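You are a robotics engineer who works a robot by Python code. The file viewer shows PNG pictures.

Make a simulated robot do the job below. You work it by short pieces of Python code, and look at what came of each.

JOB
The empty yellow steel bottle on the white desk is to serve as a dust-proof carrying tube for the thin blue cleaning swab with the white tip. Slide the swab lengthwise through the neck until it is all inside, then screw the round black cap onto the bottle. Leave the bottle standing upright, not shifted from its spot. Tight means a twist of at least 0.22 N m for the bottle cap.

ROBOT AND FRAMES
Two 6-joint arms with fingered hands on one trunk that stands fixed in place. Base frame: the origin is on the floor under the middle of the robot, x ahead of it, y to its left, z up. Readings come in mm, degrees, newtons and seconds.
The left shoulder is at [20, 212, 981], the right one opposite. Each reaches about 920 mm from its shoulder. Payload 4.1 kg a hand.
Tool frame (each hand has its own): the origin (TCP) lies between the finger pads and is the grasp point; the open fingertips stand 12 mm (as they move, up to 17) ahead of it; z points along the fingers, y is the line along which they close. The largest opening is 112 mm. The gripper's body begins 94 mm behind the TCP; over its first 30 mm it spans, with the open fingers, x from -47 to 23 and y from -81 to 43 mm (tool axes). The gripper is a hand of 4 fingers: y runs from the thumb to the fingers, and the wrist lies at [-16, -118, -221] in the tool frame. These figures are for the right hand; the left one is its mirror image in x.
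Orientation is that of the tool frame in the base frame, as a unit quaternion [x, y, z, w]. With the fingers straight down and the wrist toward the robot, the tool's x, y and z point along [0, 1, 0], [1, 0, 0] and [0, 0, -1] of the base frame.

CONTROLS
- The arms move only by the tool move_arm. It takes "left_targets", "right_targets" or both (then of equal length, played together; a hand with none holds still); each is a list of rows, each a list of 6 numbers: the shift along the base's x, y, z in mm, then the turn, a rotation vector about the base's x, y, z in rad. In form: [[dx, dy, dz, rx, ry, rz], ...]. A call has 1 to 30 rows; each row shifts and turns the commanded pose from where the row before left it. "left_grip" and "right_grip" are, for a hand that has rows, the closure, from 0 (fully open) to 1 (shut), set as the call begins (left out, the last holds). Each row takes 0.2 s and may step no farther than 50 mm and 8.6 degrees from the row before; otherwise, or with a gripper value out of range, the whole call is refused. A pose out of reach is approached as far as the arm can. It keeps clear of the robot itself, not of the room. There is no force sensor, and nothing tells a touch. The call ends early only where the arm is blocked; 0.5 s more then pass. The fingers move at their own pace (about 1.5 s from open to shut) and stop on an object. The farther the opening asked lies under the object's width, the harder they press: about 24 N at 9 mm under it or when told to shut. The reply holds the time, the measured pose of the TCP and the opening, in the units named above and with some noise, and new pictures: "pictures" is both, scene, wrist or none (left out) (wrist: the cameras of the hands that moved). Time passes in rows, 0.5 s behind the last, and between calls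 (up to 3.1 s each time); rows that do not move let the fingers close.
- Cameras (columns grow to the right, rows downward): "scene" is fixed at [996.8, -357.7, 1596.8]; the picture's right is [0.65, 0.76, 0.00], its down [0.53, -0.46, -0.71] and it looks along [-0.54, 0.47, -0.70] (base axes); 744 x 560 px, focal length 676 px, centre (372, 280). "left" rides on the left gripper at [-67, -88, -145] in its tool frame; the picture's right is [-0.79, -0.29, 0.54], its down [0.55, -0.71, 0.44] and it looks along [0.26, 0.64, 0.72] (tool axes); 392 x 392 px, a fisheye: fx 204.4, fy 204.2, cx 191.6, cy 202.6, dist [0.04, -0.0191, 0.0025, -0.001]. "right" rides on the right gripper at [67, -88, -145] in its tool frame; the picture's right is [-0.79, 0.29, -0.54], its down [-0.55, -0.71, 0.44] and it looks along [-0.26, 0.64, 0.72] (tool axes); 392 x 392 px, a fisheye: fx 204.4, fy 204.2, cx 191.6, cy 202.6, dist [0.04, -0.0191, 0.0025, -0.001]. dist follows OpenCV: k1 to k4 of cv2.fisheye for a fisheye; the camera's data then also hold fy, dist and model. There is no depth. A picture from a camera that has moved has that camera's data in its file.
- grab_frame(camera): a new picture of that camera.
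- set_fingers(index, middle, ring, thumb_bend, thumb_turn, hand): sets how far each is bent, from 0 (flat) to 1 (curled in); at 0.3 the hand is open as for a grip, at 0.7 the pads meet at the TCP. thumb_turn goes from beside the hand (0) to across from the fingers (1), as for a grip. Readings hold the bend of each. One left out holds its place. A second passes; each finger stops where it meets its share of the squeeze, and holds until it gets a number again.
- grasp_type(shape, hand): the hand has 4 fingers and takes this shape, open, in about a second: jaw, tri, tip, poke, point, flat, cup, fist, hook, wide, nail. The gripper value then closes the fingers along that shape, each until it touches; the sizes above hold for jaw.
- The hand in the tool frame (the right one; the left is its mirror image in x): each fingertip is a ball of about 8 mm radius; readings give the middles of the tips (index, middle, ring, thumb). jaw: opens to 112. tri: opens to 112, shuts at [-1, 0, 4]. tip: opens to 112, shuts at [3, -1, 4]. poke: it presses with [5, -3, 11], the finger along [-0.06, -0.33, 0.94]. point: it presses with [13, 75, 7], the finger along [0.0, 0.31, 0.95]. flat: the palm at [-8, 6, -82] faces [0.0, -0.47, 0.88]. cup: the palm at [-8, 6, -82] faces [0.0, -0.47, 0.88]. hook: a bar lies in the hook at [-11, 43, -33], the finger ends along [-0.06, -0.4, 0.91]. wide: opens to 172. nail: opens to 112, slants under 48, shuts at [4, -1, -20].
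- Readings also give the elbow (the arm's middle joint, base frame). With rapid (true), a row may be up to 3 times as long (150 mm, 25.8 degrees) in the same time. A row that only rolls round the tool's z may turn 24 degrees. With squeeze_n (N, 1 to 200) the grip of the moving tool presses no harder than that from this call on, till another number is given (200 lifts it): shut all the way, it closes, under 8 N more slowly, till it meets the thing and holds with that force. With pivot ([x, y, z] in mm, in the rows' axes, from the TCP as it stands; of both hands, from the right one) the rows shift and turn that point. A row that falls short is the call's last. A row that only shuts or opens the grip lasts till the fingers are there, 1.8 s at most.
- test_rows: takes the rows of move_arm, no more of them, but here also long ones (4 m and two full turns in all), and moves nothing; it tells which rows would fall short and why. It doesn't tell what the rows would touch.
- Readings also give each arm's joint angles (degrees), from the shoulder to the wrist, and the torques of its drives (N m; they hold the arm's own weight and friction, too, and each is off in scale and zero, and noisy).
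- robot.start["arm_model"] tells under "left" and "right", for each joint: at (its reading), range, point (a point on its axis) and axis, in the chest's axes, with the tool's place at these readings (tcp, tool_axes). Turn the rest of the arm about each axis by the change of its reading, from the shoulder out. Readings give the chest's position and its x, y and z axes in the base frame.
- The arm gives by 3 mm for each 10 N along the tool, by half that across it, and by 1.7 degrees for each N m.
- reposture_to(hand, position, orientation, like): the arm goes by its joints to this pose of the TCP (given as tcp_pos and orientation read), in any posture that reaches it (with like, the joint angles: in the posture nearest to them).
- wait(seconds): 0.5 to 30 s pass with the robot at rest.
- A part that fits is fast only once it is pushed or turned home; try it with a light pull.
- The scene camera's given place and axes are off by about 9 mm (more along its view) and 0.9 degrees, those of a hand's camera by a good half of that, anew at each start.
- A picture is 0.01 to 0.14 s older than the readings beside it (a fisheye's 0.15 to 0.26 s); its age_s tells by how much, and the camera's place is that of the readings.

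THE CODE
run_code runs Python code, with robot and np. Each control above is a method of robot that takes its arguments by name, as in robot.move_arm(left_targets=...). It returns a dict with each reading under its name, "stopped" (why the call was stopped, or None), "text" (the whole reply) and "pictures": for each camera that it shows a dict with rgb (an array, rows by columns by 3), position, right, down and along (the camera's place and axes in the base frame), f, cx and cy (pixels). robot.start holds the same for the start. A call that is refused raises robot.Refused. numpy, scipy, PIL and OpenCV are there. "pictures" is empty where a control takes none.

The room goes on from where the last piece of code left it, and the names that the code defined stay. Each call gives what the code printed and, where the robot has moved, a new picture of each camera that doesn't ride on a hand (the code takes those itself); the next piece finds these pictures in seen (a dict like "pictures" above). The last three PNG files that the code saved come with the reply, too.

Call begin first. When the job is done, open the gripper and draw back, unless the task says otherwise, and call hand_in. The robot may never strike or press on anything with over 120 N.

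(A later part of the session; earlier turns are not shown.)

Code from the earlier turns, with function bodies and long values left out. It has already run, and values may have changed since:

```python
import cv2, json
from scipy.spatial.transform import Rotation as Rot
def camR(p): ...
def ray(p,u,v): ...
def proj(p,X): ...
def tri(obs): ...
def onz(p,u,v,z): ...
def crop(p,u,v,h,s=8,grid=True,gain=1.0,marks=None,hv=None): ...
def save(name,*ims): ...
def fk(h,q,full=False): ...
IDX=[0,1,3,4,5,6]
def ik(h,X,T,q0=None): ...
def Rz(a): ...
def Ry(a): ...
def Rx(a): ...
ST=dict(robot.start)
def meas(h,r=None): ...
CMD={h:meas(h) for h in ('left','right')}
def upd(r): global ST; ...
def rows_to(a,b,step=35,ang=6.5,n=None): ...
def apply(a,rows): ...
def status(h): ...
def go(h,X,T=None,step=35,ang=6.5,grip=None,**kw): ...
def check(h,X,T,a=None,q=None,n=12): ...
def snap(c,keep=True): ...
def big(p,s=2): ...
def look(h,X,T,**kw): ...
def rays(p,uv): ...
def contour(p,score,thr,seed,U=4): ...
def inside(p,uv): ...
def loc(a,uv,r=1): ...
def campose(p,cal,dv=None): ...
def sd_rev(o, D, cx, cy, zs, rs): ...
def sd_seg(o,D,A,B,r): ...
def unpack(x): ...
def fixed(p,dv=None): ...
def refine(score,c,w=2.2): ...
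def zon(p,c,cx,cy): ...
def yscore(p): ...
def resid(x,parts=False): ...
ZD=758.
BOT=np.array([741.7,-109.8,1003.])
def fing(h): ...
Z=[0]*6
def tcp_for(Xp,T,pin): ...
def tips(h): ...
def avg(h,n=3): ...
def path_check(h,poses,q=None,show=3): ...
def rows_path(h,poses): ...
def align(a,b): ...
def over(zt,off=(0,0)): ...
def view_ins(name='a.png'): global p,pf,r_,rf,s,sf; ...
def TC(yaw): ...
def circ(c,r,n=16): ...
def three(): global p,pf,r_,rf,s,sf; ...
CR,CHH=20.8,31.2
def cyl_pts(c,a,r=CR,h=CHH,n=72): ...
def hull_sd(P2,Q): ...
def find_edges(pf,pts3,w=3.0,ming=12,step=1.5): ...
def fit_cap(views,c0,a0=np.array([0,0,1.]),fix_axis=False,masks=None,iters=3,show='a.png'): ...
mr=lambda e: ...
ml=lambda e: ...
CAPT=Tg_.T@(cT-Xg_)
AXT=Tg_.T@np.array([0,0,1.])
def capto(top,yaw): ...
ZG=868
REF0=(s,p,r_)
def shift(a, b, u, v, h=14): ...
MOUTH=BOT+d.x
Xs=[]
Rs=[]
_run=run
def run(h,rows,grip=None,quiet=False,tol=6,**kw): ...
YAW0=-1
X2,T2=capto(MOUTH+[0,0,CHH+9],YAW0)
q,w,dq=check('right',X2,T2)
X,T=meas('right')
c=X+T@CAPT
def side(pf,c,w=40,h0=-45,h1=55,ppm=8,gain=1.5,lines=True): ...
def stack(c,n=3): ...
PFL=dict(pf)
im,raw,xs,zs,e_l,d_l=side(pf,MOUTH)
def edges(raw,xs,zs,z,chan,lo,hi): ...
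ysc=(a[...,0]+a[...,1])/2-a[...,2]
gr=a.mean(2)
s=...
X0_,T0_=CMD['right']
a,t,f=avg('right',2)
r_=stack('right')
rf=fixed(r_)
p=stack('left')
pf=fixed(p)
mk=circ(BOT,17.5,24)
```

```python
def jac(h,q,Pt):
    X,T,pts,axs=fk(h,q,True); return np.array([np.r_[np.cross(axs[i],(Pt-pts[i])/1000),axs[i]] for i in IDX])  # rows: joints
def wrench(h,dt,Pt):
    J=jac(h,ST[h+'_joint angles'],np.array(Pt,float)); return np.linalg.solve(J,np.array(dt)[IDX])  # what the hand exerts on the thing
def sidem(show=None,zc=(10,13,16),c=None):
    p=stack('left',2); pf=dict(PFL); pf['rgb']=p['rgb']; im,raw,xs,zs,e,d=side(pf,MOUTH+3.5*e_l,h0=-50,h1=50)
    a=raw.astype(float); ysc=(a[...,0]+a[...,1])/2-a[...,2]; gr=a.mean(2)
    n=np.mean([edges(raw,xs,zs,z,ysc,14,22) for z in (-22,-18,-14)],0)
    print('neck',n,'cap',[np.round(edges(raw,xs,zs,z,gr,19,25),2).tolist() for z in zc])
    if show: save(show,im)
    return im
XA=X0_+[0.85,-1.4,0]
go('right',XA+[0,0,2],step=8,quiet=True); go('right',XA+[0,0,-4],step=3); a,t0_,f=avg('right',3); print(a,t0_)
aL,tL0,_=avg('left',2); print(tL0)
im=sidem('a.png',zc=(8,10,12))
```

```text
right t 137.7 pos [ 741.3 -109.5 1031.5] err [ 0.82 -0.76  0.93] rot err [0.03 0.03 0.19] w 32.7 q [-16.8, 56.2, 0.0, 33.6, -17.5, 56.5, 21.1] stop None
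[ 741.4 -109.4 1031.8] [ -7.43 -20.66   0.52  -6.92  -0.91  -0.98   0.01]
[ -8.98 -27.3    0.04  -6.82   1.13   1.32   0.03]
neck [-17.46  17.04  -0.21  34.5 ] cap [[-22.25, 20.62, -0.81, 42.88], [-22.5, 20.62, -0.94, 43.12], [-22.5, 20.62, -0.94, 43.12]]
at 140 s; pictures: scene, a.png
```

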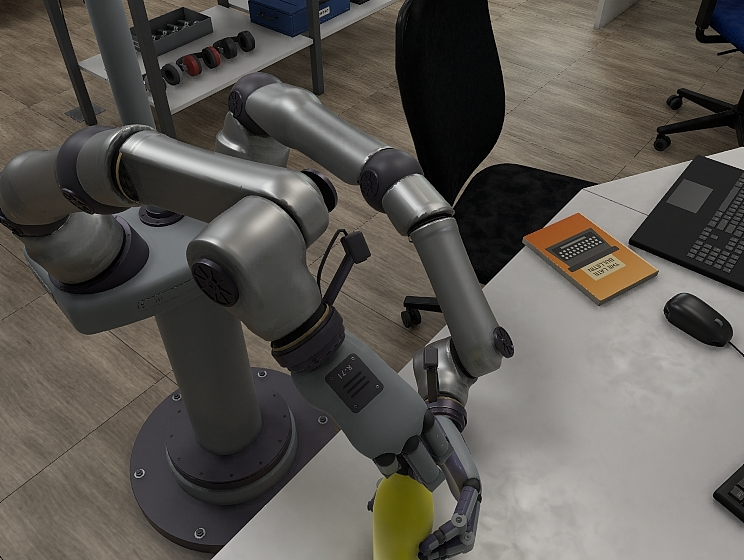

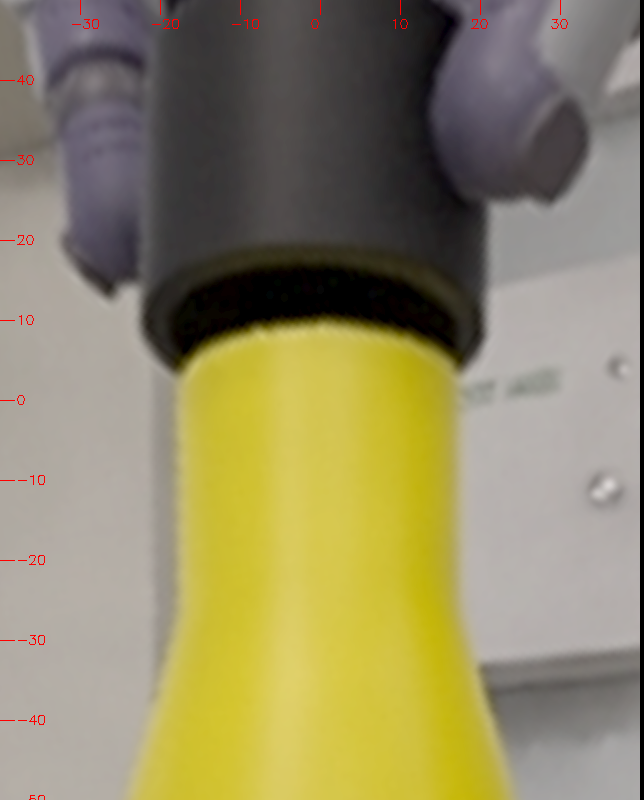

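```python
fing('right')
TGT=np.array([739.9,-108.9])
def step_down(dz,n,flim=4,corr=True):
    for i in range(n):
        e=TGT-meas('right')[0][:2] if corr else np.zeros(2); e=np.clip(e*0.6,-1,1)
        run('right',[[e[0],e[1],dz,0,0,0]],quiet=True); a,t,f=avg('right',2); X,T=meas('right')
        w=wrench('right',t-t0_,X+T@CAPT-[0,0,15]); print(CMD['right'][0],a,'F',w[:3],'M',w[3:],ST['right_grip_width'],'L',np.array(ST['left_joint torques'])-tL0)
        if np.linalg.norm(w[:3])>flim: return True
step_down(-1,2); sidem(zc=(6,8,10))
step_down(-2,6)
fing('right'); sidem('a.png',zc=(0,4,8))
```

```text
right tri w 32.7 bend [0.57, 0.58, 1.0, 0.59, 1.0] tips [[8.4, 25.8, 4.4], [-10.9, 25.2, 4.7], [-28.6, -24.1, -63.3], [0.0, -27.1, 4.3]]
[ 739.58 -108.44 1029.57] [ 740.5 -108.8 1030. ] F [-2.67 -0.13 -0.78] M [ 0.06 -0.71 -0.24] 32.7 L [ 0.03 -0.49 -0.14  0.22 -0.05 -0.06 -0.01]
[ 739.22 -108.5  1028.57] [ 739.6  -109.   1028.35] F [-4.34 -0.06 -1.43] M [ 0.05 -1.15 -0.39] 32.7 L [-0.07  0.15  0.   -0.28 -0.09  0.03  0.03]
neck [-17.62  16.92  -0.35  34.54] cap [[-21.25, 21.5, 0.12, 42.75], [-21.5, 21.5, 0.0, 43.0], [-21.38, 21.62, 0.12, 43.0]]
[ 739.4  -108.44 1026.57] [ 739.2 -108.5 1027.2] F [1.56 0.09 0.44] M [-0.07  0.39  0.07] 34.3 L [ 0.    0.22 -0.06 -0.32 -0.07  0.03  0.02]
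[ 739.82 -108.68 1024.57] [ 741.5  -108.   1024.55] F [-4.76 -0.11 -1.56] M [ 0.05 -1.27 -0.47] 34.5 L [ 0.19 -0.19 -0.11  0.29  0.12  0.02 -0.05]
right tri w 34.5 bend [0.57, 0.58, 1.0, 0.58, 1.0] tips [[8.4, 25.8, 4.4], [-11.0, 25.0, 4.5], [-28.6, -24.1, -63.3], [1.5, -26.9, 4.0]]
neck [-17.92  16.67  -0.62  34.58] cap [[-20.5, 20.62, 0.06, 41.12], [-21.75, 21.38, -0.19, 43.12], [-24.88, 21.38, -1.75, 46.25]]
at 147 s; pictures: scene, a.png
```

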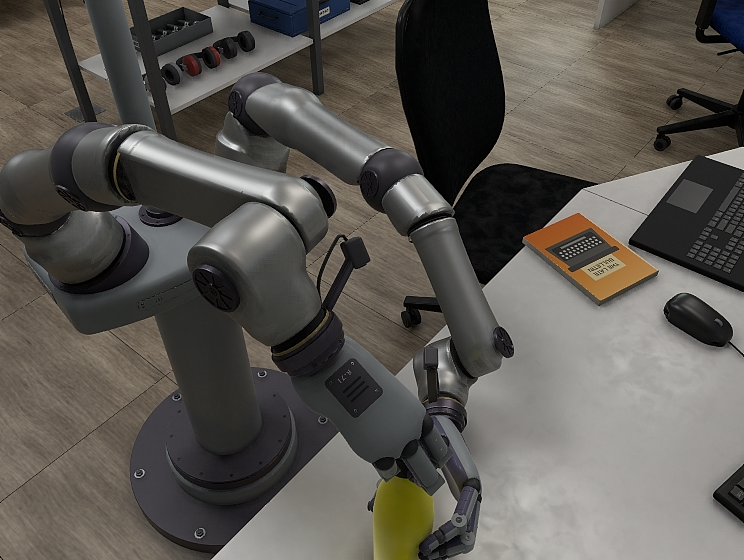

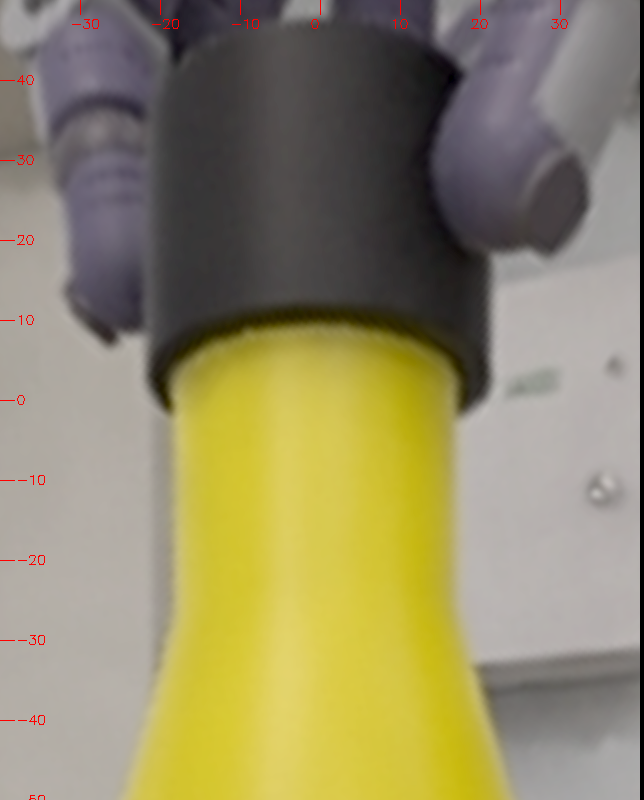

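```python
SIG=np.array([0.2,0.3,0.25,0.05,0.03,0.025])
def wr(h,dt,Pt,prior=(15,15,15,.03,.03,.03)):
    J=jac(h,ST[h+'_joint angles'],np.array(Pt,float)); A=np.vstack([J/SIG[:,None],np.diag(1/np.array(prior,float))]); b=np.r_[np.array(dt)[IDX]/SIG,np.zeros(6)]
    return np.linalg.lstsq(A,b,rcond=None)[0]
def step_down(dz,n,flim=4):
    for i in range(n):
        run('right',[[0,0,dz,0,0,0]],quiet=True); a,t,f=avg('right',2); X,T=meas('right')
        w=wr('right',t-t0_,X+T@CAPT-[0,0,15]); print(CMD['right'][0],a,'F',w[:3],'dt',(t-t0_)[IDX],ST['right_grip_width'])
        if w[2]<-flim or np.hypot(*w[:2])>flim+2: return True
step_down(-1.5,5)
fing('right'); sidem('a.png',zc=(0,4,8))
```

```text
[ 739.82 -108.68 1023.07] [ 739.9  -109.2  1023.65] F [-0.13 -0.05  0.18] dt [-0.11 -0.01 -0.09 -0.03  0.01  0.02] 35.2
[ 739.82 -108.68 1021.57] [ 740.5 -109.6 1022.1] F [-0.25 -0.06  0.33] dt [-0.21 -0.16  0.   -0.05  0.01 -0.01] 35.5
[ 739.82 -108.68 1020.07] [ 740.4  -107.35 1021.05] F [-0.18 -0.11  0.35] dt [-0.06 -0.22 -0.08 -0.03  0.    0.03] 34.4
[ 739.82 -108.68 1018.57] [ 738.6  -108.4  1019.25] F [-0.1  -0.11  0.09] dt [ 0.04 -0.05 -0.06 -0.02  0.02  0.  ] 34.4
[ 739.82 -108.68 1017.07] [ 739.   -110.15 1017.5 ] F [-0.15 -0.06  0.25] dt [-0.04 -0.17 -0.02 -0.02  0.01  0.03] 34.2
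right tri w 34.2 bend [0.57, 0.58, 1.0, 0.58, 1.0] tips [[8.4, 25.8, 4.4], [-11.0, 25.0, 4.5], [-28.6, -24.1, -63.3], [0.4, -27.1, 4.2]]
neck [-17.62  17.04  -0.29  34.67] cap [[-21.62, 21.5, -0.06, 43.12], [-22.38, 21.5, -0.44, 43.88], [-22.38, 21.38, -0.5, 43.75]]
at 156 s; pictures: scene, a.png
```

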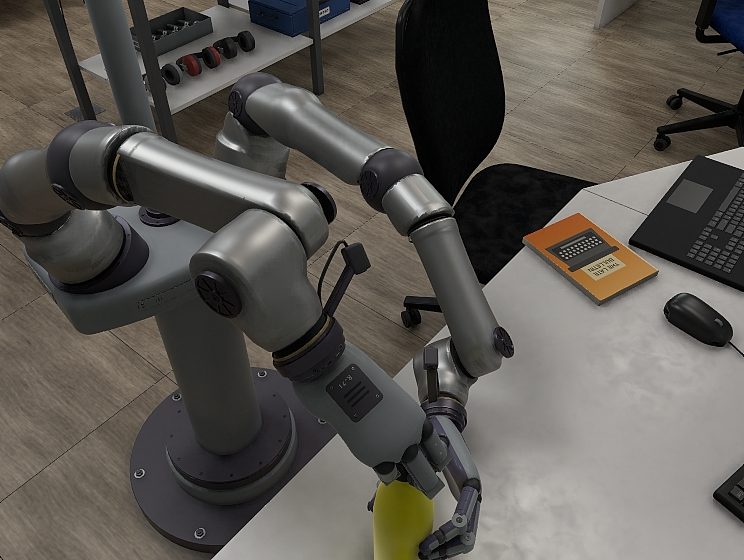

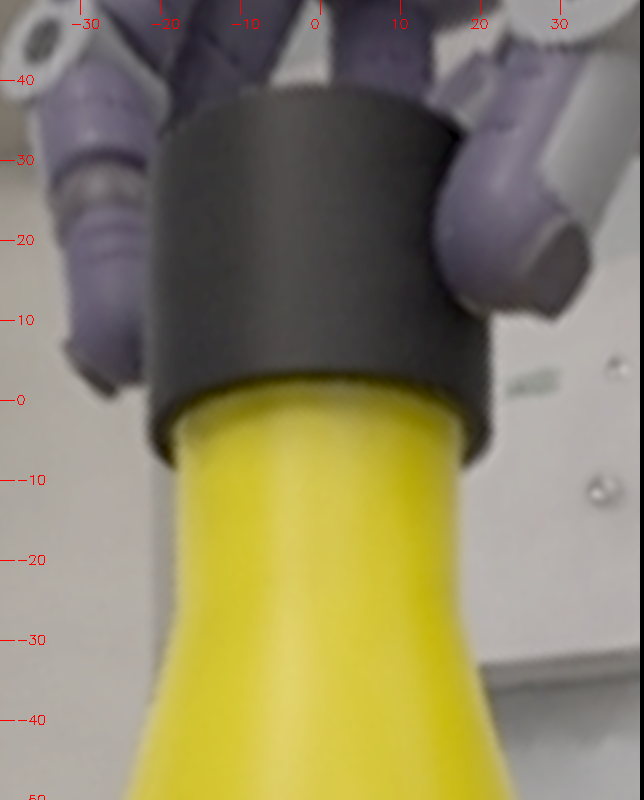

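```python
print(step_down(-1.5,14,flim=3))
fing('right'); sidem('a.png',zc=(-12,-8,0))
```

```text
[ 739.82 -108.68 1015.57] [ 740.9 -107.4 1016.2] F [-0.07  0.08  0.28] dt [-0.17 -0.18  0.02  0.   -0.03  0.02] 34.0
[ 739.82 -108.68 1014.07] [ 740.3  -108.4  1014.05] F [ 0.06 -0.06  0.07] dt [ 0.03  0.03 -0.15 -0.02 -0.01  0.02] 34.0
[ 739.82 -108.68 1012.57] [ 738.95 -108.   1012.7 ] F [-0.12  0.02  0.33] dt [-0.04 -0.25 -0.1   0.02 -0.02  0.04] 34.6
[ 739.82 -108.68 1011.07] [ 739.65 -108.6  1011.25] F [-0.11 -0.1   0.3 ] dt [ 0.01 -0.18 -0.18 -0.02 -0.01  0.02] 34.6
[ 739.82 -108.68 1009.57] [ 740.3 -107.9 1010. ] F [-0.31 -0.06  0.39] dt [-0.13 -0.21 -0.06 -0.02  0.02  0.03] 34.6
[ 739.82 -108.68 1008.07] [ 739.4  -108.3  1009.25] F [-0.05  0.01  0.17] dt [-0.09  0.03 -0.24 -0.01 -0.01  0.01] 34.6
[ 739.82 -108.68 1006.57] [ 740.9 -107.3 1006.5] F [-0.01 -0.04  0.04] dt [-0.06  0.07 -0.06 -0.03  0.   -0.  ] 34.6
[ 739.82 -108.68 1005.07] [ 741.1  -107.3  1005.15] F [-0.19 -0.12  0.3 ] dt [-0.07 -0.16 -0.07 -0.04  0.01  0.03] 34.6
[ 739.82 -108.68 1003.57] [ 740.7 -107.2 1004.7] F [-0.09 -0.09  0.08] dt [ 0.04  0.07 -0.23 -0.01  0.02  0.02] 34.6
[ 739.82 -108.68 1002.07] [ 740.4 -108.1 1001.8] F [ 0.14 -0.03 -0.02] dt [ 0.    0.11 -0.11 -0.03 -0.02  0.02] 34.6
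[ 739.82 -108.68 1000.57] [ 740.2 -107.6 1001.7] F [-0.39 -0.11  0.44] dt [-0.07 -0.13 -0.39 -0.01  0.04  0.02] 33.9
[ 739.82 -108.68  999.07] [ 740.95 -108.8  1000.2 ] F [-0.65 -0.28 -0.1 ] dt [ 0.2   0.15 -0.03 -0.    0.18  0.04] 33.6
[ 739.82 -108.68  997.57] [ 741.05 -108.8   999.85] F [-0.73 -0.46 -2.23] dt [ 0.71  1.6   0.88  0.    0.5  -0.05] 33.6
[ 739.82 -108.68  996.07] [ 740.05 -108.1   999.6 ] F [-0.2  -0.39 -4.79] dt [ 1.39  3.19  1.96  0.07  0.73 -0.11] 33.6
True
right tri w 33.6 bend [0.57, 0.58, 1.0, 0.58, 1.0] tips [[8.4, 25.8, 4.4], [-11.0, 25.0, 4.5], [-28.6, -24.1, -63.3], [0.3, -27.0, 3.9]]
neck [-20.46  19.42  -0.52  39.88] cap [[-22.75, 20.88, -0.94, 43.62], [-21.5, 20.62, -0.44, 42.12], [-21.62, 24.88, 1.62, 46.5]]
at 180 s; pictures: scene, a.png
```

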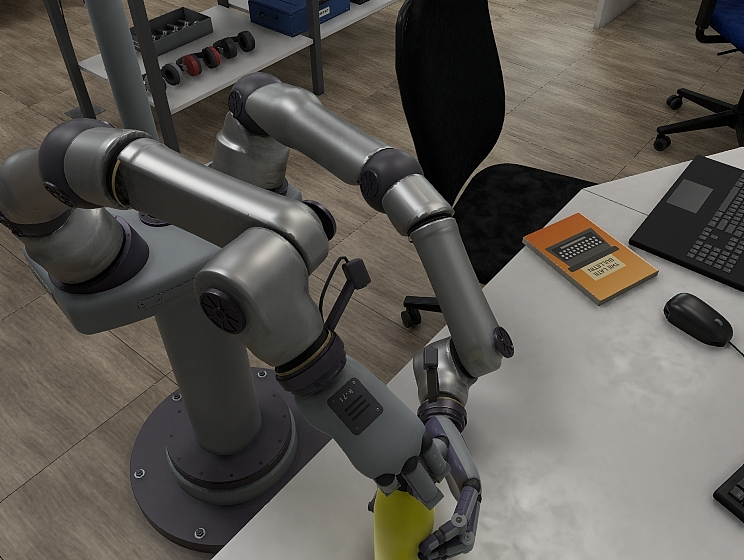

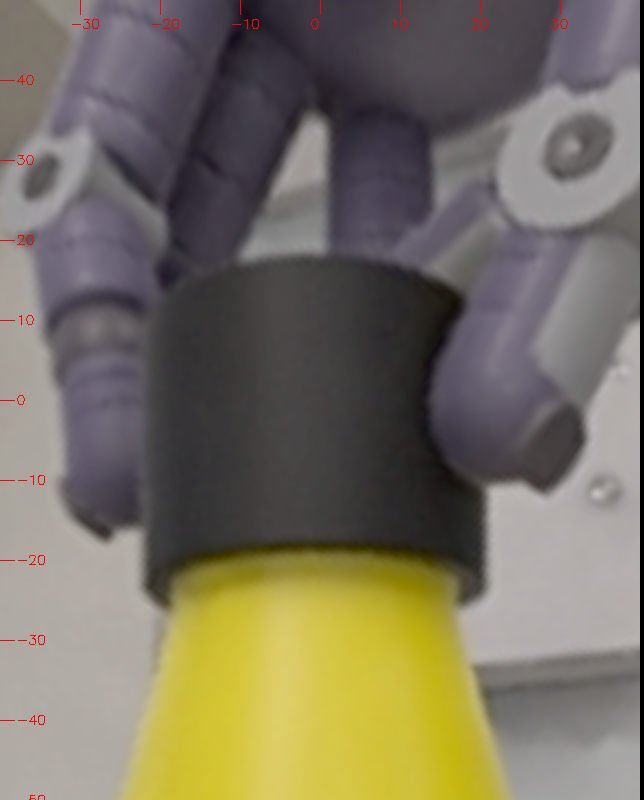

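```python
AX=(CMD['right'][0]+CMD['right'][1]@CAPT)[:2].copy(); print(AX)
yaw=YAW0; ZT=CMD['right'][0][2]
def pose_at(yaw,z): 
    T=TC(yaw); o=T@CAPT; return np.array([AX[0]-o[0],AX[1]-o[1],z]),T
def turn(to,z=None,step=5,**kw):
    global yaw
    z0=CMD['right'][0][2]; z=z0 if z is None else z; n=int(np.ceil(abs(to-yaw)/step))
    ps=[pose_at(yaw+(to-yaw)*k/n,z0+(z-z0)*k/n) for k in range(1,n+1)]
    r=run('right',rows_path('right',ps),quiet=True,**kw); yaw=to; return r
LOG=[]
def rec(tag,n=2):
    tr=[];tl=[];Xs=[];ys=[];yl=[]
    for i in range(n):
        upd(robot.wait(seconds=.5)); tr.append(ST['right_joint torques']); tl.append(ST['left_joint torques']); X,T=meas('right'); Xs.append(X)
        ys.append(np.degrees(Rot.from_matrix(T@CMD['right'][1].T).as_rotvec())); yl.append(np.degrees(Rot.from_matrix(meas('left')[1]@CMD['left'][1].T).as_rotvec()))
    d=dict(tag=tag,yaw=yaw,tr=np.mean(tr,0),tl=np.mean(tl,0),X=np.mean(Xs,0),q=list(ST['right_joint angles']),cmd=CMD['right'][0].copy(),rot=np.mean(ys,0),tips=np.array(ST['right_fingertips']))
    LOG.append(d); wl=wr('left',d['tl']-tL0,[BOT[0],BOT[1],1000],prior=(15,15,15,.1,.1,1)); d['wl']=wl
    print(tag,yaw,'err',d['X']-d['cmd'],'z',round(d['X'][2],1),'rot',d['rot'],'tr',d['tr'][IDX],'| left F',wl[:3],'Mz',round(wl[5],2),'w',ST['right_grip_width'])
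    return d
STOPS=[-1,-15,-29,-43,-57]
path_check('right',[pose_at(y,ZT) for y in STOPS],show=1)
run('right',[Z],grip=1.0,squeeze_n=15,quiet=True); rec('s1')
for y in STOPS[1:]:
    turn(y,ZT); rec('s1')
fing('right'); im=sidem(zc=(-12,-8,0)); r_=snap('right',False); save('a.png',im,crop(r_,197,240,50,8,gain=1.8))
```

```text
[ 741.66 -108.94]
0 [ 740. -109.  996.] [-16.  53.   0.  47. -19.  46.  24.] 0.0 1.0 [ 329. -197. 1192.  620. -180. 1206.]
1 [ 740. -108.  996.] [-18.  51.   0.  58. -38.  42.  53.] 0.0 28.3 [ 316. -194. 1209.  607. -148. 1206.]
2 [ 740. -108.  996.] [-20.  51.   0.  61. -51.  46.  76.] 0.0 23.7 [ 313. -183. 1211.  601. -115. 1206.]
3 [ 740. -108.  996.] [-22.  54.   0.  58. -56.  56.  92.] 0.0 15.5 [ 319. -162. 1200.  604.  -80. 1206.]
4 [ 741. -107.  996.] [-24.  61.   0.  46. -57.  69. 100.] 0.0 13.1 [ 333. -131. 1169.  615.  -48. 1206.]
s1 -1 err [0.18 0.58 3.03] z 999.1 rot [ 0.03 -0.14  0.16] tr [ -5.95 -17.74  -5.21  -0.83  -0.27  -0.07] | left F [ 0.09 -0.15  0.84] Mz 0.09 w 35.4
s1 -15 err [ 0.22 -0.45  1.23] z 997.3 rot [ 0.05 -0.18  0.15] tr [ -5.64 -17.41  -5.57  -1.02  -0.26  -0.03] | left F [ 0.12 -0.01  0.69] Mz -0.04 w 35.7
s1 -29 err [0.65 2.05 1.23] z 997.3 rot [-0.05 -0.25  0.22] tr [ -6.38 -17.14  -5.5   -0.95  -0.37  -0.01] | left F [ 0.64 -0.67  0.52] Mz -0.34 w 35.8
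s1 -43 err [-0.26  0.37  1.63] z 997.7 rot [ 0.13 -0.37  0.21] tr [ -6.4  -17.6   -5.39  -1.01  -0.4    0.07] | left F [ 0.3  -1.02  0.55] Mz -0.31 w 36.6
s1 -57 err [-0.34  0.22  1.43] z 997.5 rot [-0.21  0.2   0.14] tr [ -6.76 -18.62  -5.92  -1.17  -0.32   0.06] | left F [-0.8  -0.88  0.5 ] Mz 0.01 w 36.9
right tri w 36.9 bend [0.58, 0.58, 1.0, 0.57, 1.0] tips [[7.1, 26.3, 4.3], [-10.8, 24.5, 3.9], [-28.6, -24.1, -63.3], [-0.1, -26.8, 3.1]]
neck [-20.42  18.12  -1.15  38.54] cap [[-23.12, 20.0, -1.56, 43.12], [-23.12, 20.12, -1.5, 43.25], [-23.25, 23.0, -0.12, 46.25]]
at 190 s; pictures: scene, a.png
```

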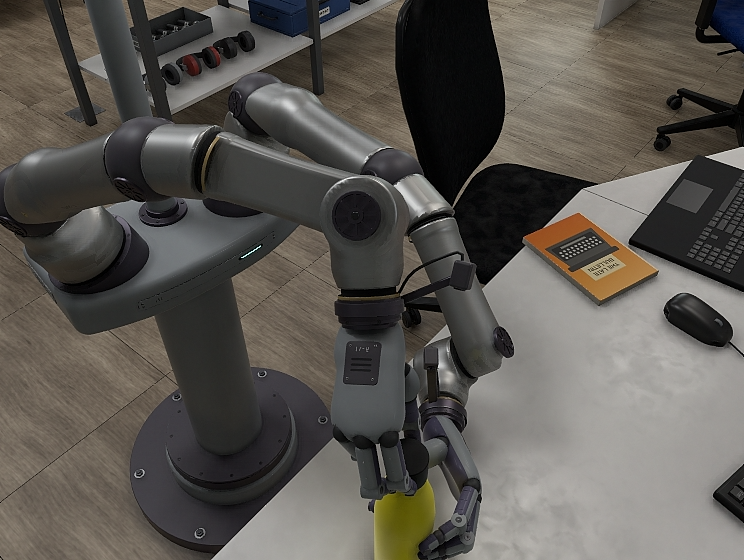

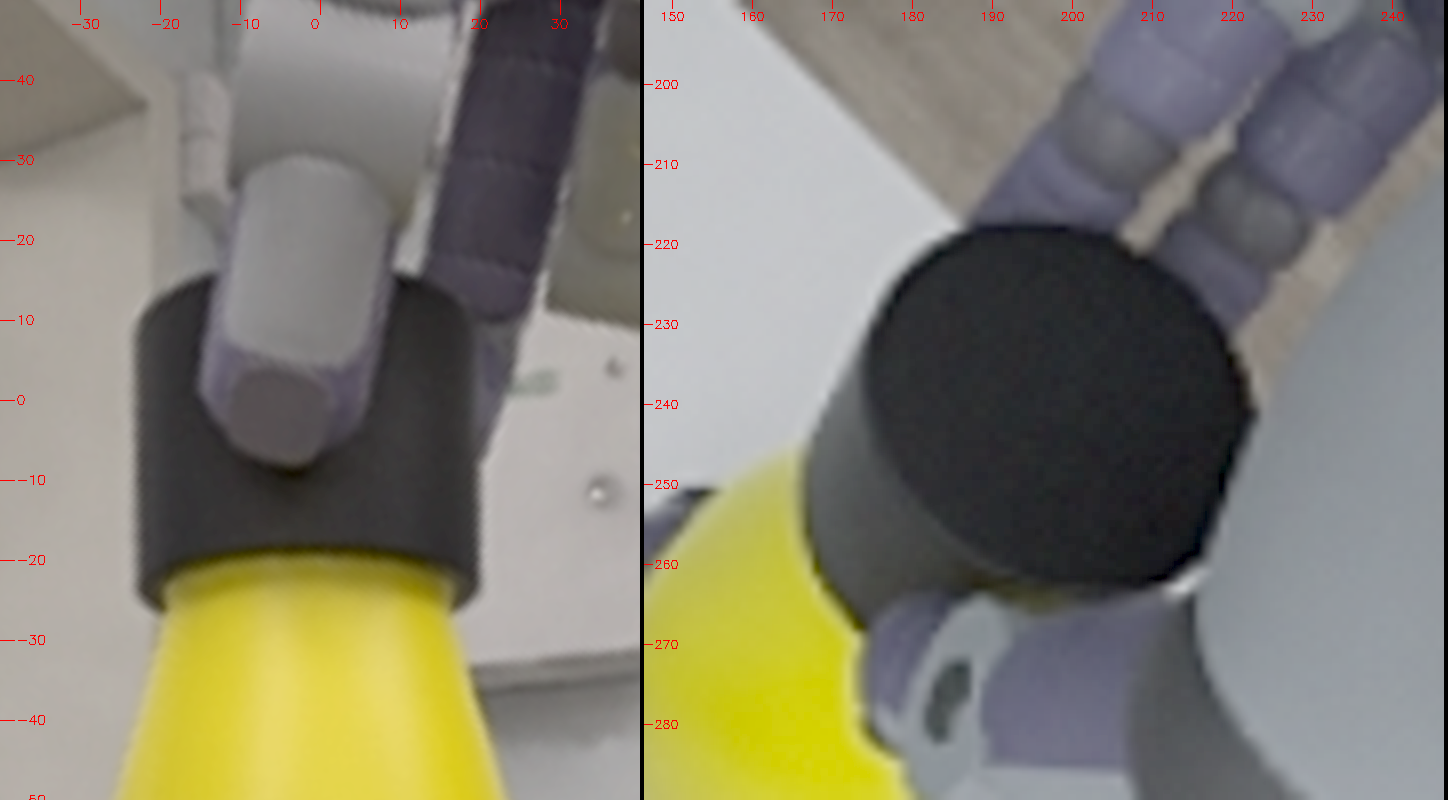

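```python
def capheight(show=None):
    p=stack('left',3); pf=dict(PFL); pf['rgb']=p['rgb']; im,raw,xs,zs,e,d=side(pf,MOUTH+3.5*e_l,h0=-70,h1=30)
    a=raw.astype(float); ysc=(a[...,0]+a[...,1])/2-a[...,2]
    n=np.mean([edges(raw,xs,zs,z,ysc,14,26) for z in (-32,-35,-38)],0)
    col=a[...,0][:,np.abs(xs-n[2])<5].mean(1); m=(zs<-12)&(zs>-30); c=col[m]; zz=zs[m]
    lo=c[:20].mean(); hi=c[-20:].mean(); zb=np.interp(lo+(hi-lo)*0.4,np.maximum.accumulate(c),zz)
    n2=np.mean([edges(raw,xs,zs,z,ysc,20,33) for z in (-52,-55,-58)],0)
    print('cap lower edge',round(zb,2),'bottle x',round(n[2],2),'widths',round(n[3],2),round(n2[3],2))
    if show: save(show,im)
    return im
capheight()
turn_z=ZT+1.3
def release():
    run('right',[[0,0,0.8,0,0,0]],quiet=True); run('right',[Z,Z],grip=0.45,quiet=True)
release(); fing('right'); BASE={}
for y in STOPS[::-1]:
    if y!=yaw: turn(y)
    BASE[y]=rec('free',3)
capheight('a.png')
def Mz(d):
    b=BASE[d['yaw']]; J=jac('right',d['q'],np.array([AX[0],AX[1],995.])); pr=np.array([15,15,15,.08,.08,1])
    A=np.vstack([J/SIG[:,None],np.diag(1/pr)]); w=np.linalg.lstsq(A,np.r_[(d['tr']-b['tr'])[IDX]/SIG,np.zeros(6)],rcond=None)[0]
    return w,np.sqrt(np.linalg.inv(A.T@A)[5,5])
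for d in LOG[:5]: print(d['yaw'],*Mz(d))
```

```text
cap lower edge -20.12 bottle x -1.35 widths 39.71 51.17
right tri w 61.3 bend [0.48, 0.48, 0.94, 0.48, 1.0] tips [[10.7, 38.2, 5.3], [-10.8, 38.5, 3.9], [-27.5, -21.2, -45.5], [-0.2, -40.0, 2.8]]
free -57 err [ 0.59  0.37 -0.64] z 996.2 rot [-0.21  0.2   0.14] tr [ -7.34 -20.95  -6.68  -1.67  -0.26   0.03] | left F [ 0.17 -0.1  -0.04] Mz 0.11 w 61.8
free -43 err [0.24 0.65 1.53] z 998.4 rot [-0.21 -0.13  0.05] tr [ -6.99 -20.16  -6.8   -1.52  -0.37   0.02] | left F [ 0.22  0.12 -0.18] Mz 0.04 w 61.2
free -29 err [ 1.25 -0.05  1.06] z 997.9 rot [-0.01 -0.46 -0.22] tr [ -7.02 -19.73  -7.02  -1.36  -0.6    0.03] | left F [ 0.79 -0.01 -0.2 ] Mz -0.22 w 61.2
free -15 err [-0.13  0.25  1.33] z 998.2 rot [ 0.01 -0.36  0.04] tr [ -7.03 -19.97  -7.09  -1.21  -0.85   0.04] | left F [-0.47  0.07 -0.12] Mz 0.16 w 61.2
free -1 err [-0.22  0.48  1.76] z 998.6 rot [ 0.2  -0.13  0.08] tr [ -7.3  -20.68  -6.92  -0.94  -0.98   0.01] | left F [-0.36 -0.07  0.18] Mz 0.17 w 61.2
cap lower edge -20.27 bottle x -1.31 widths 39.96 51.54
-1 [-0.39 -0.38 -4.42  0.01  0.   -0.02] 0.06037179829297334
-15 [ 0.15 -0.56 -3.95 -0.01  0.   -0.04] 0.0558461883712485
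-29 [ 0.5   0.49 -3.75 -0.   -0.   -0.  ] 0.05125711345184697
-43 [ 1.23  0.81 -3.8   0.01 -0.01 -0.07] 0.051352427784125805
-57 [ 1.06  0.55 -3.18 -0.    0.01 -0.06] 0.053297679145975135
at 205 s; pictures: scene, a.png
```

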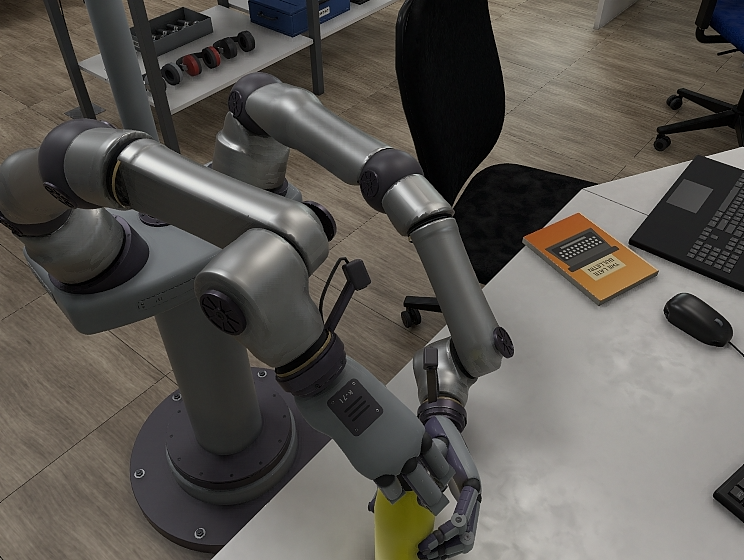

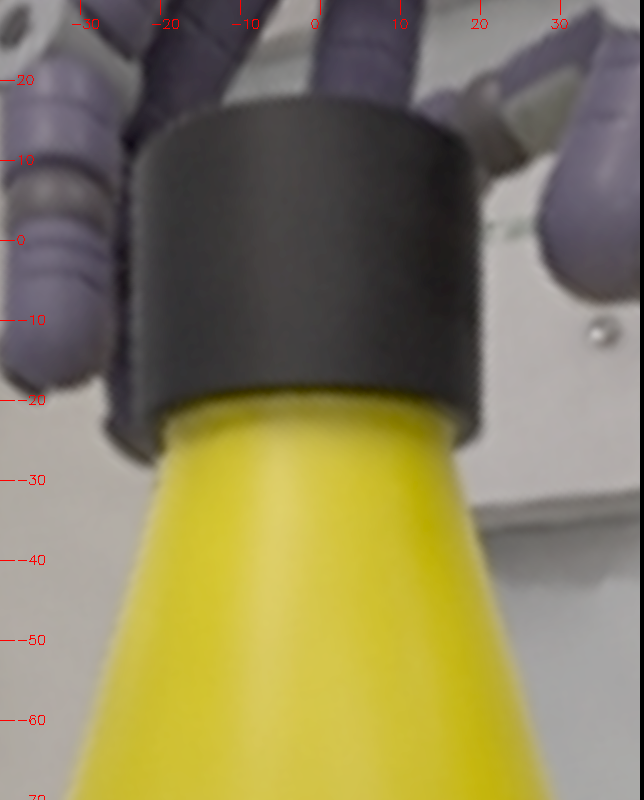

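```python
ZF=CMD['right'][0][2]; TOTAL=56
def stroke(tag,lim=0.35,sq=20):
    global TOTAL
    run('right',[Z],grip=1.0,squeeze_n=8,quiet=True); run('right',[Z],grip=1.0,squeeze_n=sq,quiet=True)
    run('right',[[0,0,-1.5,0,0,0]],quiet=True)
    for y in STOPS:
        if y!=yaw: TOTAL+=yaw-y; turn(y,CMD['right'][0][2]-0.1)
        d=rec(tag); w,sdv=Mz(d); print('    total',TOTAL,'F',w[:3],'Mz',round(w[5],2))
        if w[5]<-lim or np.linalg.norm(w[:3])>20: return True
    return False
def back():
    release(); capheight(); turn(STOPS[0],ZF,step=7)
for k in (2,3):
    if stroke(f's{k}'): break
    back()
fing('right'); capheight('a.png');
```

```text
s2 -1 err [0.48 0.98 2.33] z 997.7 rot [ 0.28 -0.21  0.07] tr [ -6.41 -18.55  -5.53  -0.81  -0.18  -0.04] | left F [0.79 0.33 0.06] Mz 0.22 w 32.7
    total 56 F [-1.66 -0.37 -3.09] Mz -0.07
s2 -15 err [0.12 0.5  2.23] z 997.5 rot [ 0.29 -0.26 -0.1 ] tr [ -5.99 -18.38  -5.92  -1.08  -0.3   -0.04] | left F [0.39 0.19 0.46] Mz 0.12 w 32.6
    total 70 F [-0.68 -0.69 -2.57] Mz -0.02
s2 -29 err [ 0.75 -1.25  2.03] z 997.2 rot [ 0.14 -0.06 -0.  ] tr [ -6.33 -18.38  -6.03  -1.13  -0.37  -0.01] | left F [ 0.93 -0.52  0.69] Mz -0.2 w 32.6
    total 84 F [ 0.06 -0.16 -2.23] Mz 0.02
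s2 -43 err [0.14 1.32 1.43] z 996.5 rot [ 0.25  0.   -0.  ] tr [ -6.1  -17.94  -6.15  -1.27  -0.21   0.03] | left F [-0.01 -0.14  0.6 ] Mz -0.09 w 32.6
    total 98 F [ 1.02 -0.09 -2.92] Mz -0.08
s2 -57 err [-2.04  0.37  1.23] z 996.2 rot [ 0.03 -0.09 -0.08] tr [ -6.65 -19.07  -5.79  -1.29  -0.26   0.07] | left F [ 0.16 -0.59  0.63] Mz -0.1 w 32.9
    total 112 F [ 0.94  0.23 -2.79] Mz -0.08
cap lower edge -20.33 bottle x -2.33 widths 40.17 51.75
s3 -1 err [ 0.58 -0.42  0.98] z 996.4 rot [ 0.03 -0.16 -0.25] tr [ -6.59 -19.1   -6.06  -0.91  -0.46  -0.04] | left F [-0.33  0.33  0.43] Mz 0.4 w 34.3
    total 112 F [-0.85 -0.37 -2.22] Mz -0.05
s3 -15 err [ 0.32 -0.45  0.93] z 996.2 rot [ 0.28 -0.33  0.37] tr [ -6.03 -18.2   -6.09  -1.11  -0.49   0.01] | left F [0.35 0.1  0.42] Mz -0.17 w 33.3
    total 126 F [ 0.45 -0.39 -2.75] Mz -0.04
s3 -29 err [-0.15 -1.15  0.93] z 996.1 rot [ 0.17 -0.11 -0.01] tr [ -6.23 -18.27  -6.43  -1.23  -0.42   0.  ] | left F [-0.33  0.13  0.1 ] Mz -0.1 w 33.6
    total 140 F [ 0.73 -0.27 -2.16] Mz -0.01
s3 -43 err [0.84 1.02 0.63] z 995.7 rot [-0.06 -0.19  0.06] tr [ -6.29 -18.74  -6.38  -1.36  -0.45   0.04] | left F [-0.18 -0.27 -0.09] Mz -0.42 w 33.2
    total 154 F [ 1.57 -0.   -2.14] Mz 0.0
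s3 -57 err [-0.64 -0.33  1.03] z 996.0 rot [ 0.22 -0.16  0.01] tr [ -6.37 -19.39  -6.05  -1.46  -0.28   0.08] | left F [-0.64  0.23 -0.18] Mz -0.2 w 33.3
    total 168 F [ 1.44 -0.26 -2.42] Mz -0.08
cap lower edge -20.78 bottle x -3.0 widths 40.5 52.0
right tri w 60.9 bend [0.48, 0.48, 0.94, 0.49, 1.0] tips [[10.2, 37.8, 5.6], [-11.2, 39.0, 4.1], [-27.0, -22.2, -46.3], [0.0, -40.1, 3.5]]
cap lower edge -21.16 bottle x -2.94 widths 40.46 52.08
at 239 s; pictures: scene, a.png
```

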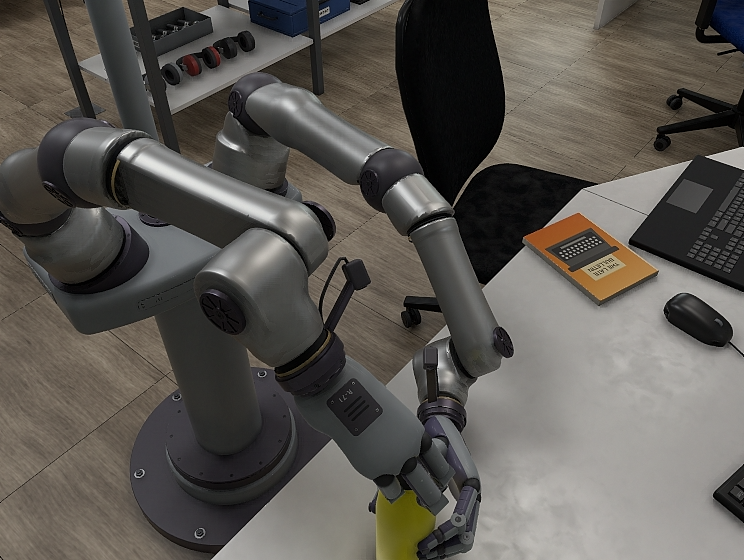

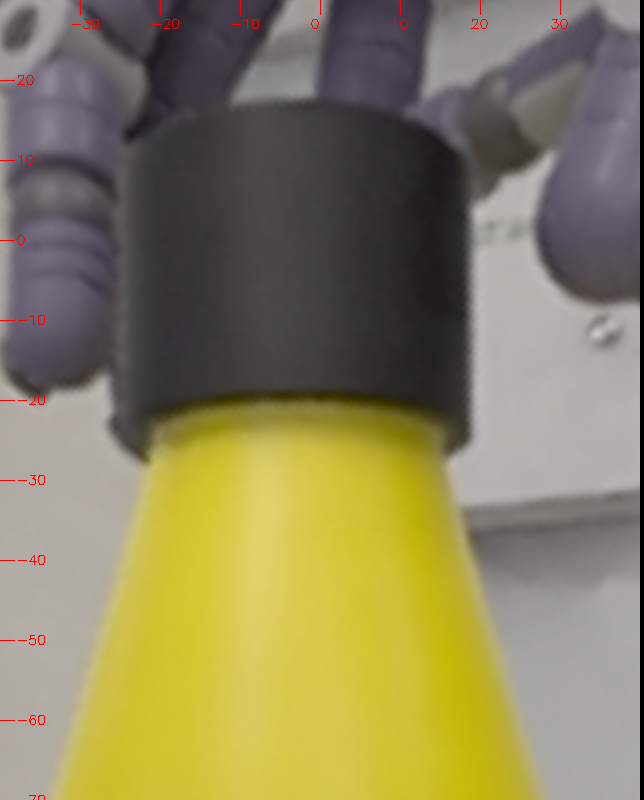

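```python
AX0=AX.copy()
def stroke(tag,lim=0.35,sq=20,corr=(0,0)):
    global TOTAL,AX
    run('right',[Z],grip=1.0,squeeze_n=8,quiet=True); run('right',[Z],grip=1.0,squeeze_n=sq,quiet=True)
    run('right',[[0,0,-1.5,0,0,0]],quiet=True)
    for y in STOPS:
        if y!=yaw: TOTAL+=yaw-y; AX=AX+np.array(corr)/4; turn(y,CMD['right'][0][2]-0.1)
        d=rec(tag); w,sdv=Mz(d); print('    total',TOTAL,'F',w[:3],'Mz',round(w[5],2))
        if w[5]<-lim or np.linalg.norm(w[:3])>20: return True
    return False
def back():
    global AX
    release(); capheight(); AX=AX0.copy(); turn(STOPS[0],ZF,step=7)
ZF-=0.8
for k in (4,5):
    if stroke(f's{k}',corr=(-1.6,-1.2)): break
    back()
fing('right'); capheight('a.png');
```

```text
s4 -1 err [0.18 0.28 3.23] z 998.6 rot [ 0.19 -0.12  0.  ] tr [ -6.85 -18.41  -5.66  -0.74  -0.38  -0.01] | left F [ 0.03 -0.24  0.4 ] Mz 0.42 w 32.9
    total 168 F [-0.96  0.33 -3.02] Mz -0.07
s4 -15 err [ 0.22 -0.7   1.83] z 997.1 rot [ 0.28 -0.31  0.21] tr [ -6.42 -17.98  -6.04  -0.97  -0.54   0.01] | left F [-0.36 -0.11  0.9 ] Mz 0.25 w 32.7
    total 182 F [ 0.27  0.23 -2.86] Mz -0.01
s4 -29 err [ 0.2  -0.85  1.93] z 997.1 rot [ 0.27 -0.03 -0.15] tr [ -6.   -18.12  -6.32  -1.23  -0.44   0.  ] | left F [-0.5   0.08  0.48] Mz -0.12 w 32.6
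    total 196 F [ 1.18 -0.41 -2.55] Mz 0.01
s4 -43 err [-0.26 -0.18  2.93] z 998.0 rot [0.18 0.16 0.01] tr [ -5.67 -18.54  -6.3   -1.42  -0.28   0.04] | left F [-1.05  0.83  0.02] Mz -0.1 w 32.5
    total 210 F [ 1.77 -0.73 -2.59] Mz -0.04
s4 -57 err [0.66 0.72 3.13] z 998.1 rot [ 0.39 -0.23  0.2 ] tr [ -5.57 -19.34  -6.36  -1.62  -0.28   0.03] | left F [-1.14  0.91 -0.15] Mz -0.16 w 32.2
    total 224 F [ 2.27 -1.32 -2.72] Mz 0.01
cap lower edge -21.3 bottle x -3.94 widths 41.04 52.58
s5 -1 err [-0.52 -0.57  2.93] z 997.5 rot [ 0.11 -0.33 -0.19] tr [ -7.27 -18.45  -5.41  -0.58  -0.38   0.  ] | left F [ 0.78 -0.4  -0.04] Mz 0.04 w 32.0
    total 224 F [-1.27  0.9  -2.95] Mz -0.04
s5 -15 err [-0.53  1.4   2.33] z 996.8 rot [ 0.2  -0.35  0.04] tr [ -6.52 -17.92  -6.04  -1.    -0.78   0.03] | left F [-0.35 -0.94  0.23] Mz -0.32 w 31.9
    total 238 F [ 1.41  0.57 -2.99] Mz 0.01
s5 -29 err [-1.05 -0.1   2.23] z 996.6 rot [-0.1  -0.13  0.07] tr [ -5.46 -17.66  -6.25  -1.21  -0.46   0.08] | left F [-1.16 -0.19  0.33] Mz -0.1 w 31.3
    total 252 F [ 2.33 -0.58 -3.44] Mz -0.06
s5 -43 err [-1.16  0.87  2.63] z 996.9 rot [ 0.4  -0.13  0.26] tr [ -4.65 -18.16  -6.25  -1.42  -0.15   0.19] | left F [-1.6   0.79 -0.26] Mz -0.34 w 31.0
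    total 266 F [ 3.02 -1.41 -3.59] Mz -0.22
s5 -57 err [-0.79  1.57  3.08] z 997.2 rot [ 0.21 -0.26  0.8 ] tr [ -4.61 -18.5   -5.96  -1.71  -0.32   0.33] | left F [-1.73  0.84 -0.27] Mz -0.54 w 31.2
    total 280 F [ 4.72 -1.51 -4.13] Mz -0.34
cap lower edge -20.49 bottle x -5.65 widths 40.46 53.33
right tri w 61.7 bend [0.48, 0.48, 0.94, 0.48, 1.0] tips [[10.0, 39.2, 3.5], [-10.8, 37.7, 3.8], [-27.9, -20.5, -44.5], [-0.5, -39.9, 2.3]]
cap lower edge -20.46 bottle x -3.88 widths 36.5 53.25
at 273 s; pictures: scene, a.png
```

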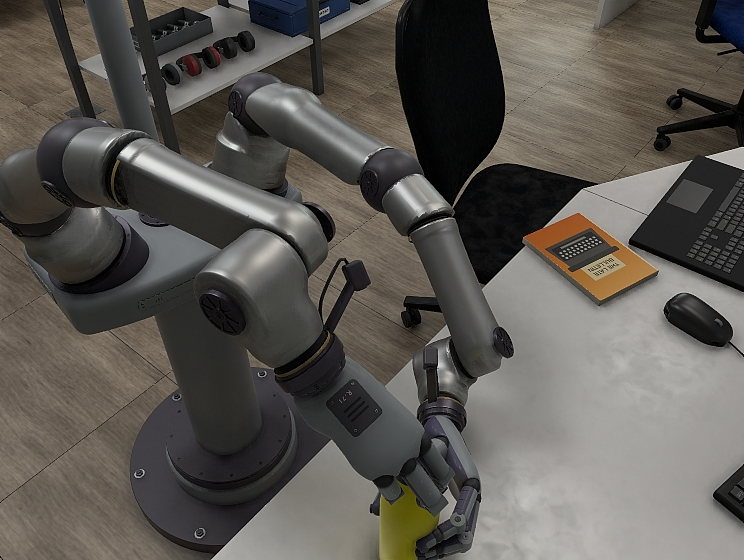

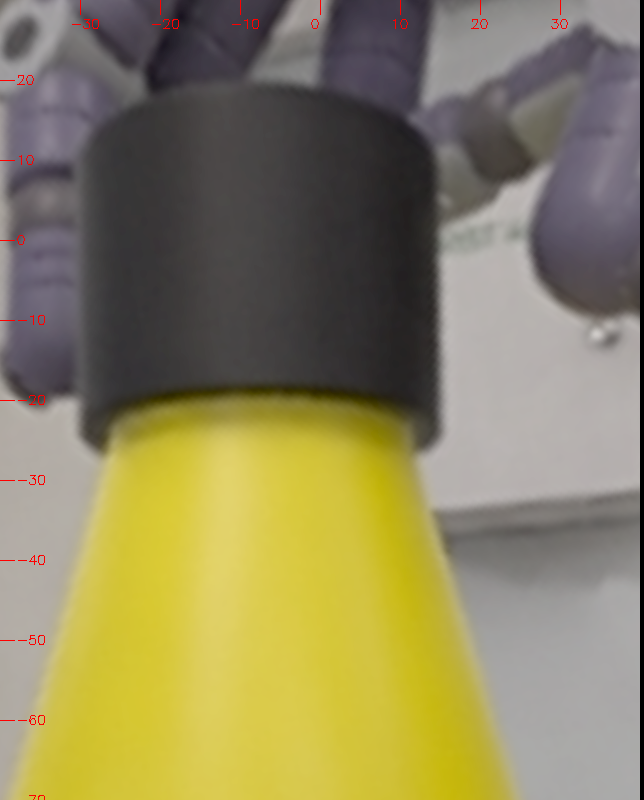

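```python
three(); fing('left'); status('left'); d=rec('look',3); print(Mz(d))
mk=np.vstack([circ(BOT+[0,0,4],20.8),circ([BOT[0],BOT[1],ZG],33.5),circ([BOT[0],BOT[1],ZD+5],31)])
save('a.png',big(REF0[1]),big(p))
save('b.png',crop(r_,170,260,75,5,gain=1.4,marks=proj(rf,mk)),crop(REF0[0],410,510,50,5,gain=1.3),crop(s,410,510,50,5,gain=1.3))
pf2=dict(PFL); pf2['rgb']=p['rgb']; pf1=dict(PFL); pf1['rgb']=REF0[1]['rgb']
save('c.png',side(pf1,MOUTH+3.5*e_l,w=70,h0=-300,h1=30,ppm=3)[0],side(pf2,MOUTH+3.5*e_l,w=70,h0=-300,h1=30,ppm=3)[0])
```

```text
left jaw w 50.3 bend [0.51, 0.52, 0.52, 0.52, 1.0] tips [[-9.7, 33.4, 4.1], [10.7, 33.6, 4.2], [30.8, 33.4, -1.1], [1.1, -33.9, 2.7]]
left t 273.4 pos [ 740.8 -109.2  868.3] err [-1.81 -0.42  0.3 ] rot err [-0.12  0.11 -0.07] w 50.3 q [-4.0, 80.8, 0.0, 44.9, 107.9, 43.1, -50.6] stop None
look -1 err [ 0.68 -1.12  1.43] z 997.5 rot [ 0.03 -0.23 -0.34] tr [ -7.26 -20.62  -6.88  -0.97  -0.96   0.03] | left F [ 0.31 -0.16 -0.49] Mz 0.05 w 61.7
(array([-0.01, -0.03, -0.08, -0.02, -0.  , -0.04]), np.float64(0.060758839699483036))
at 275 s; pictures: scene, a.png, b.png, c.png
```

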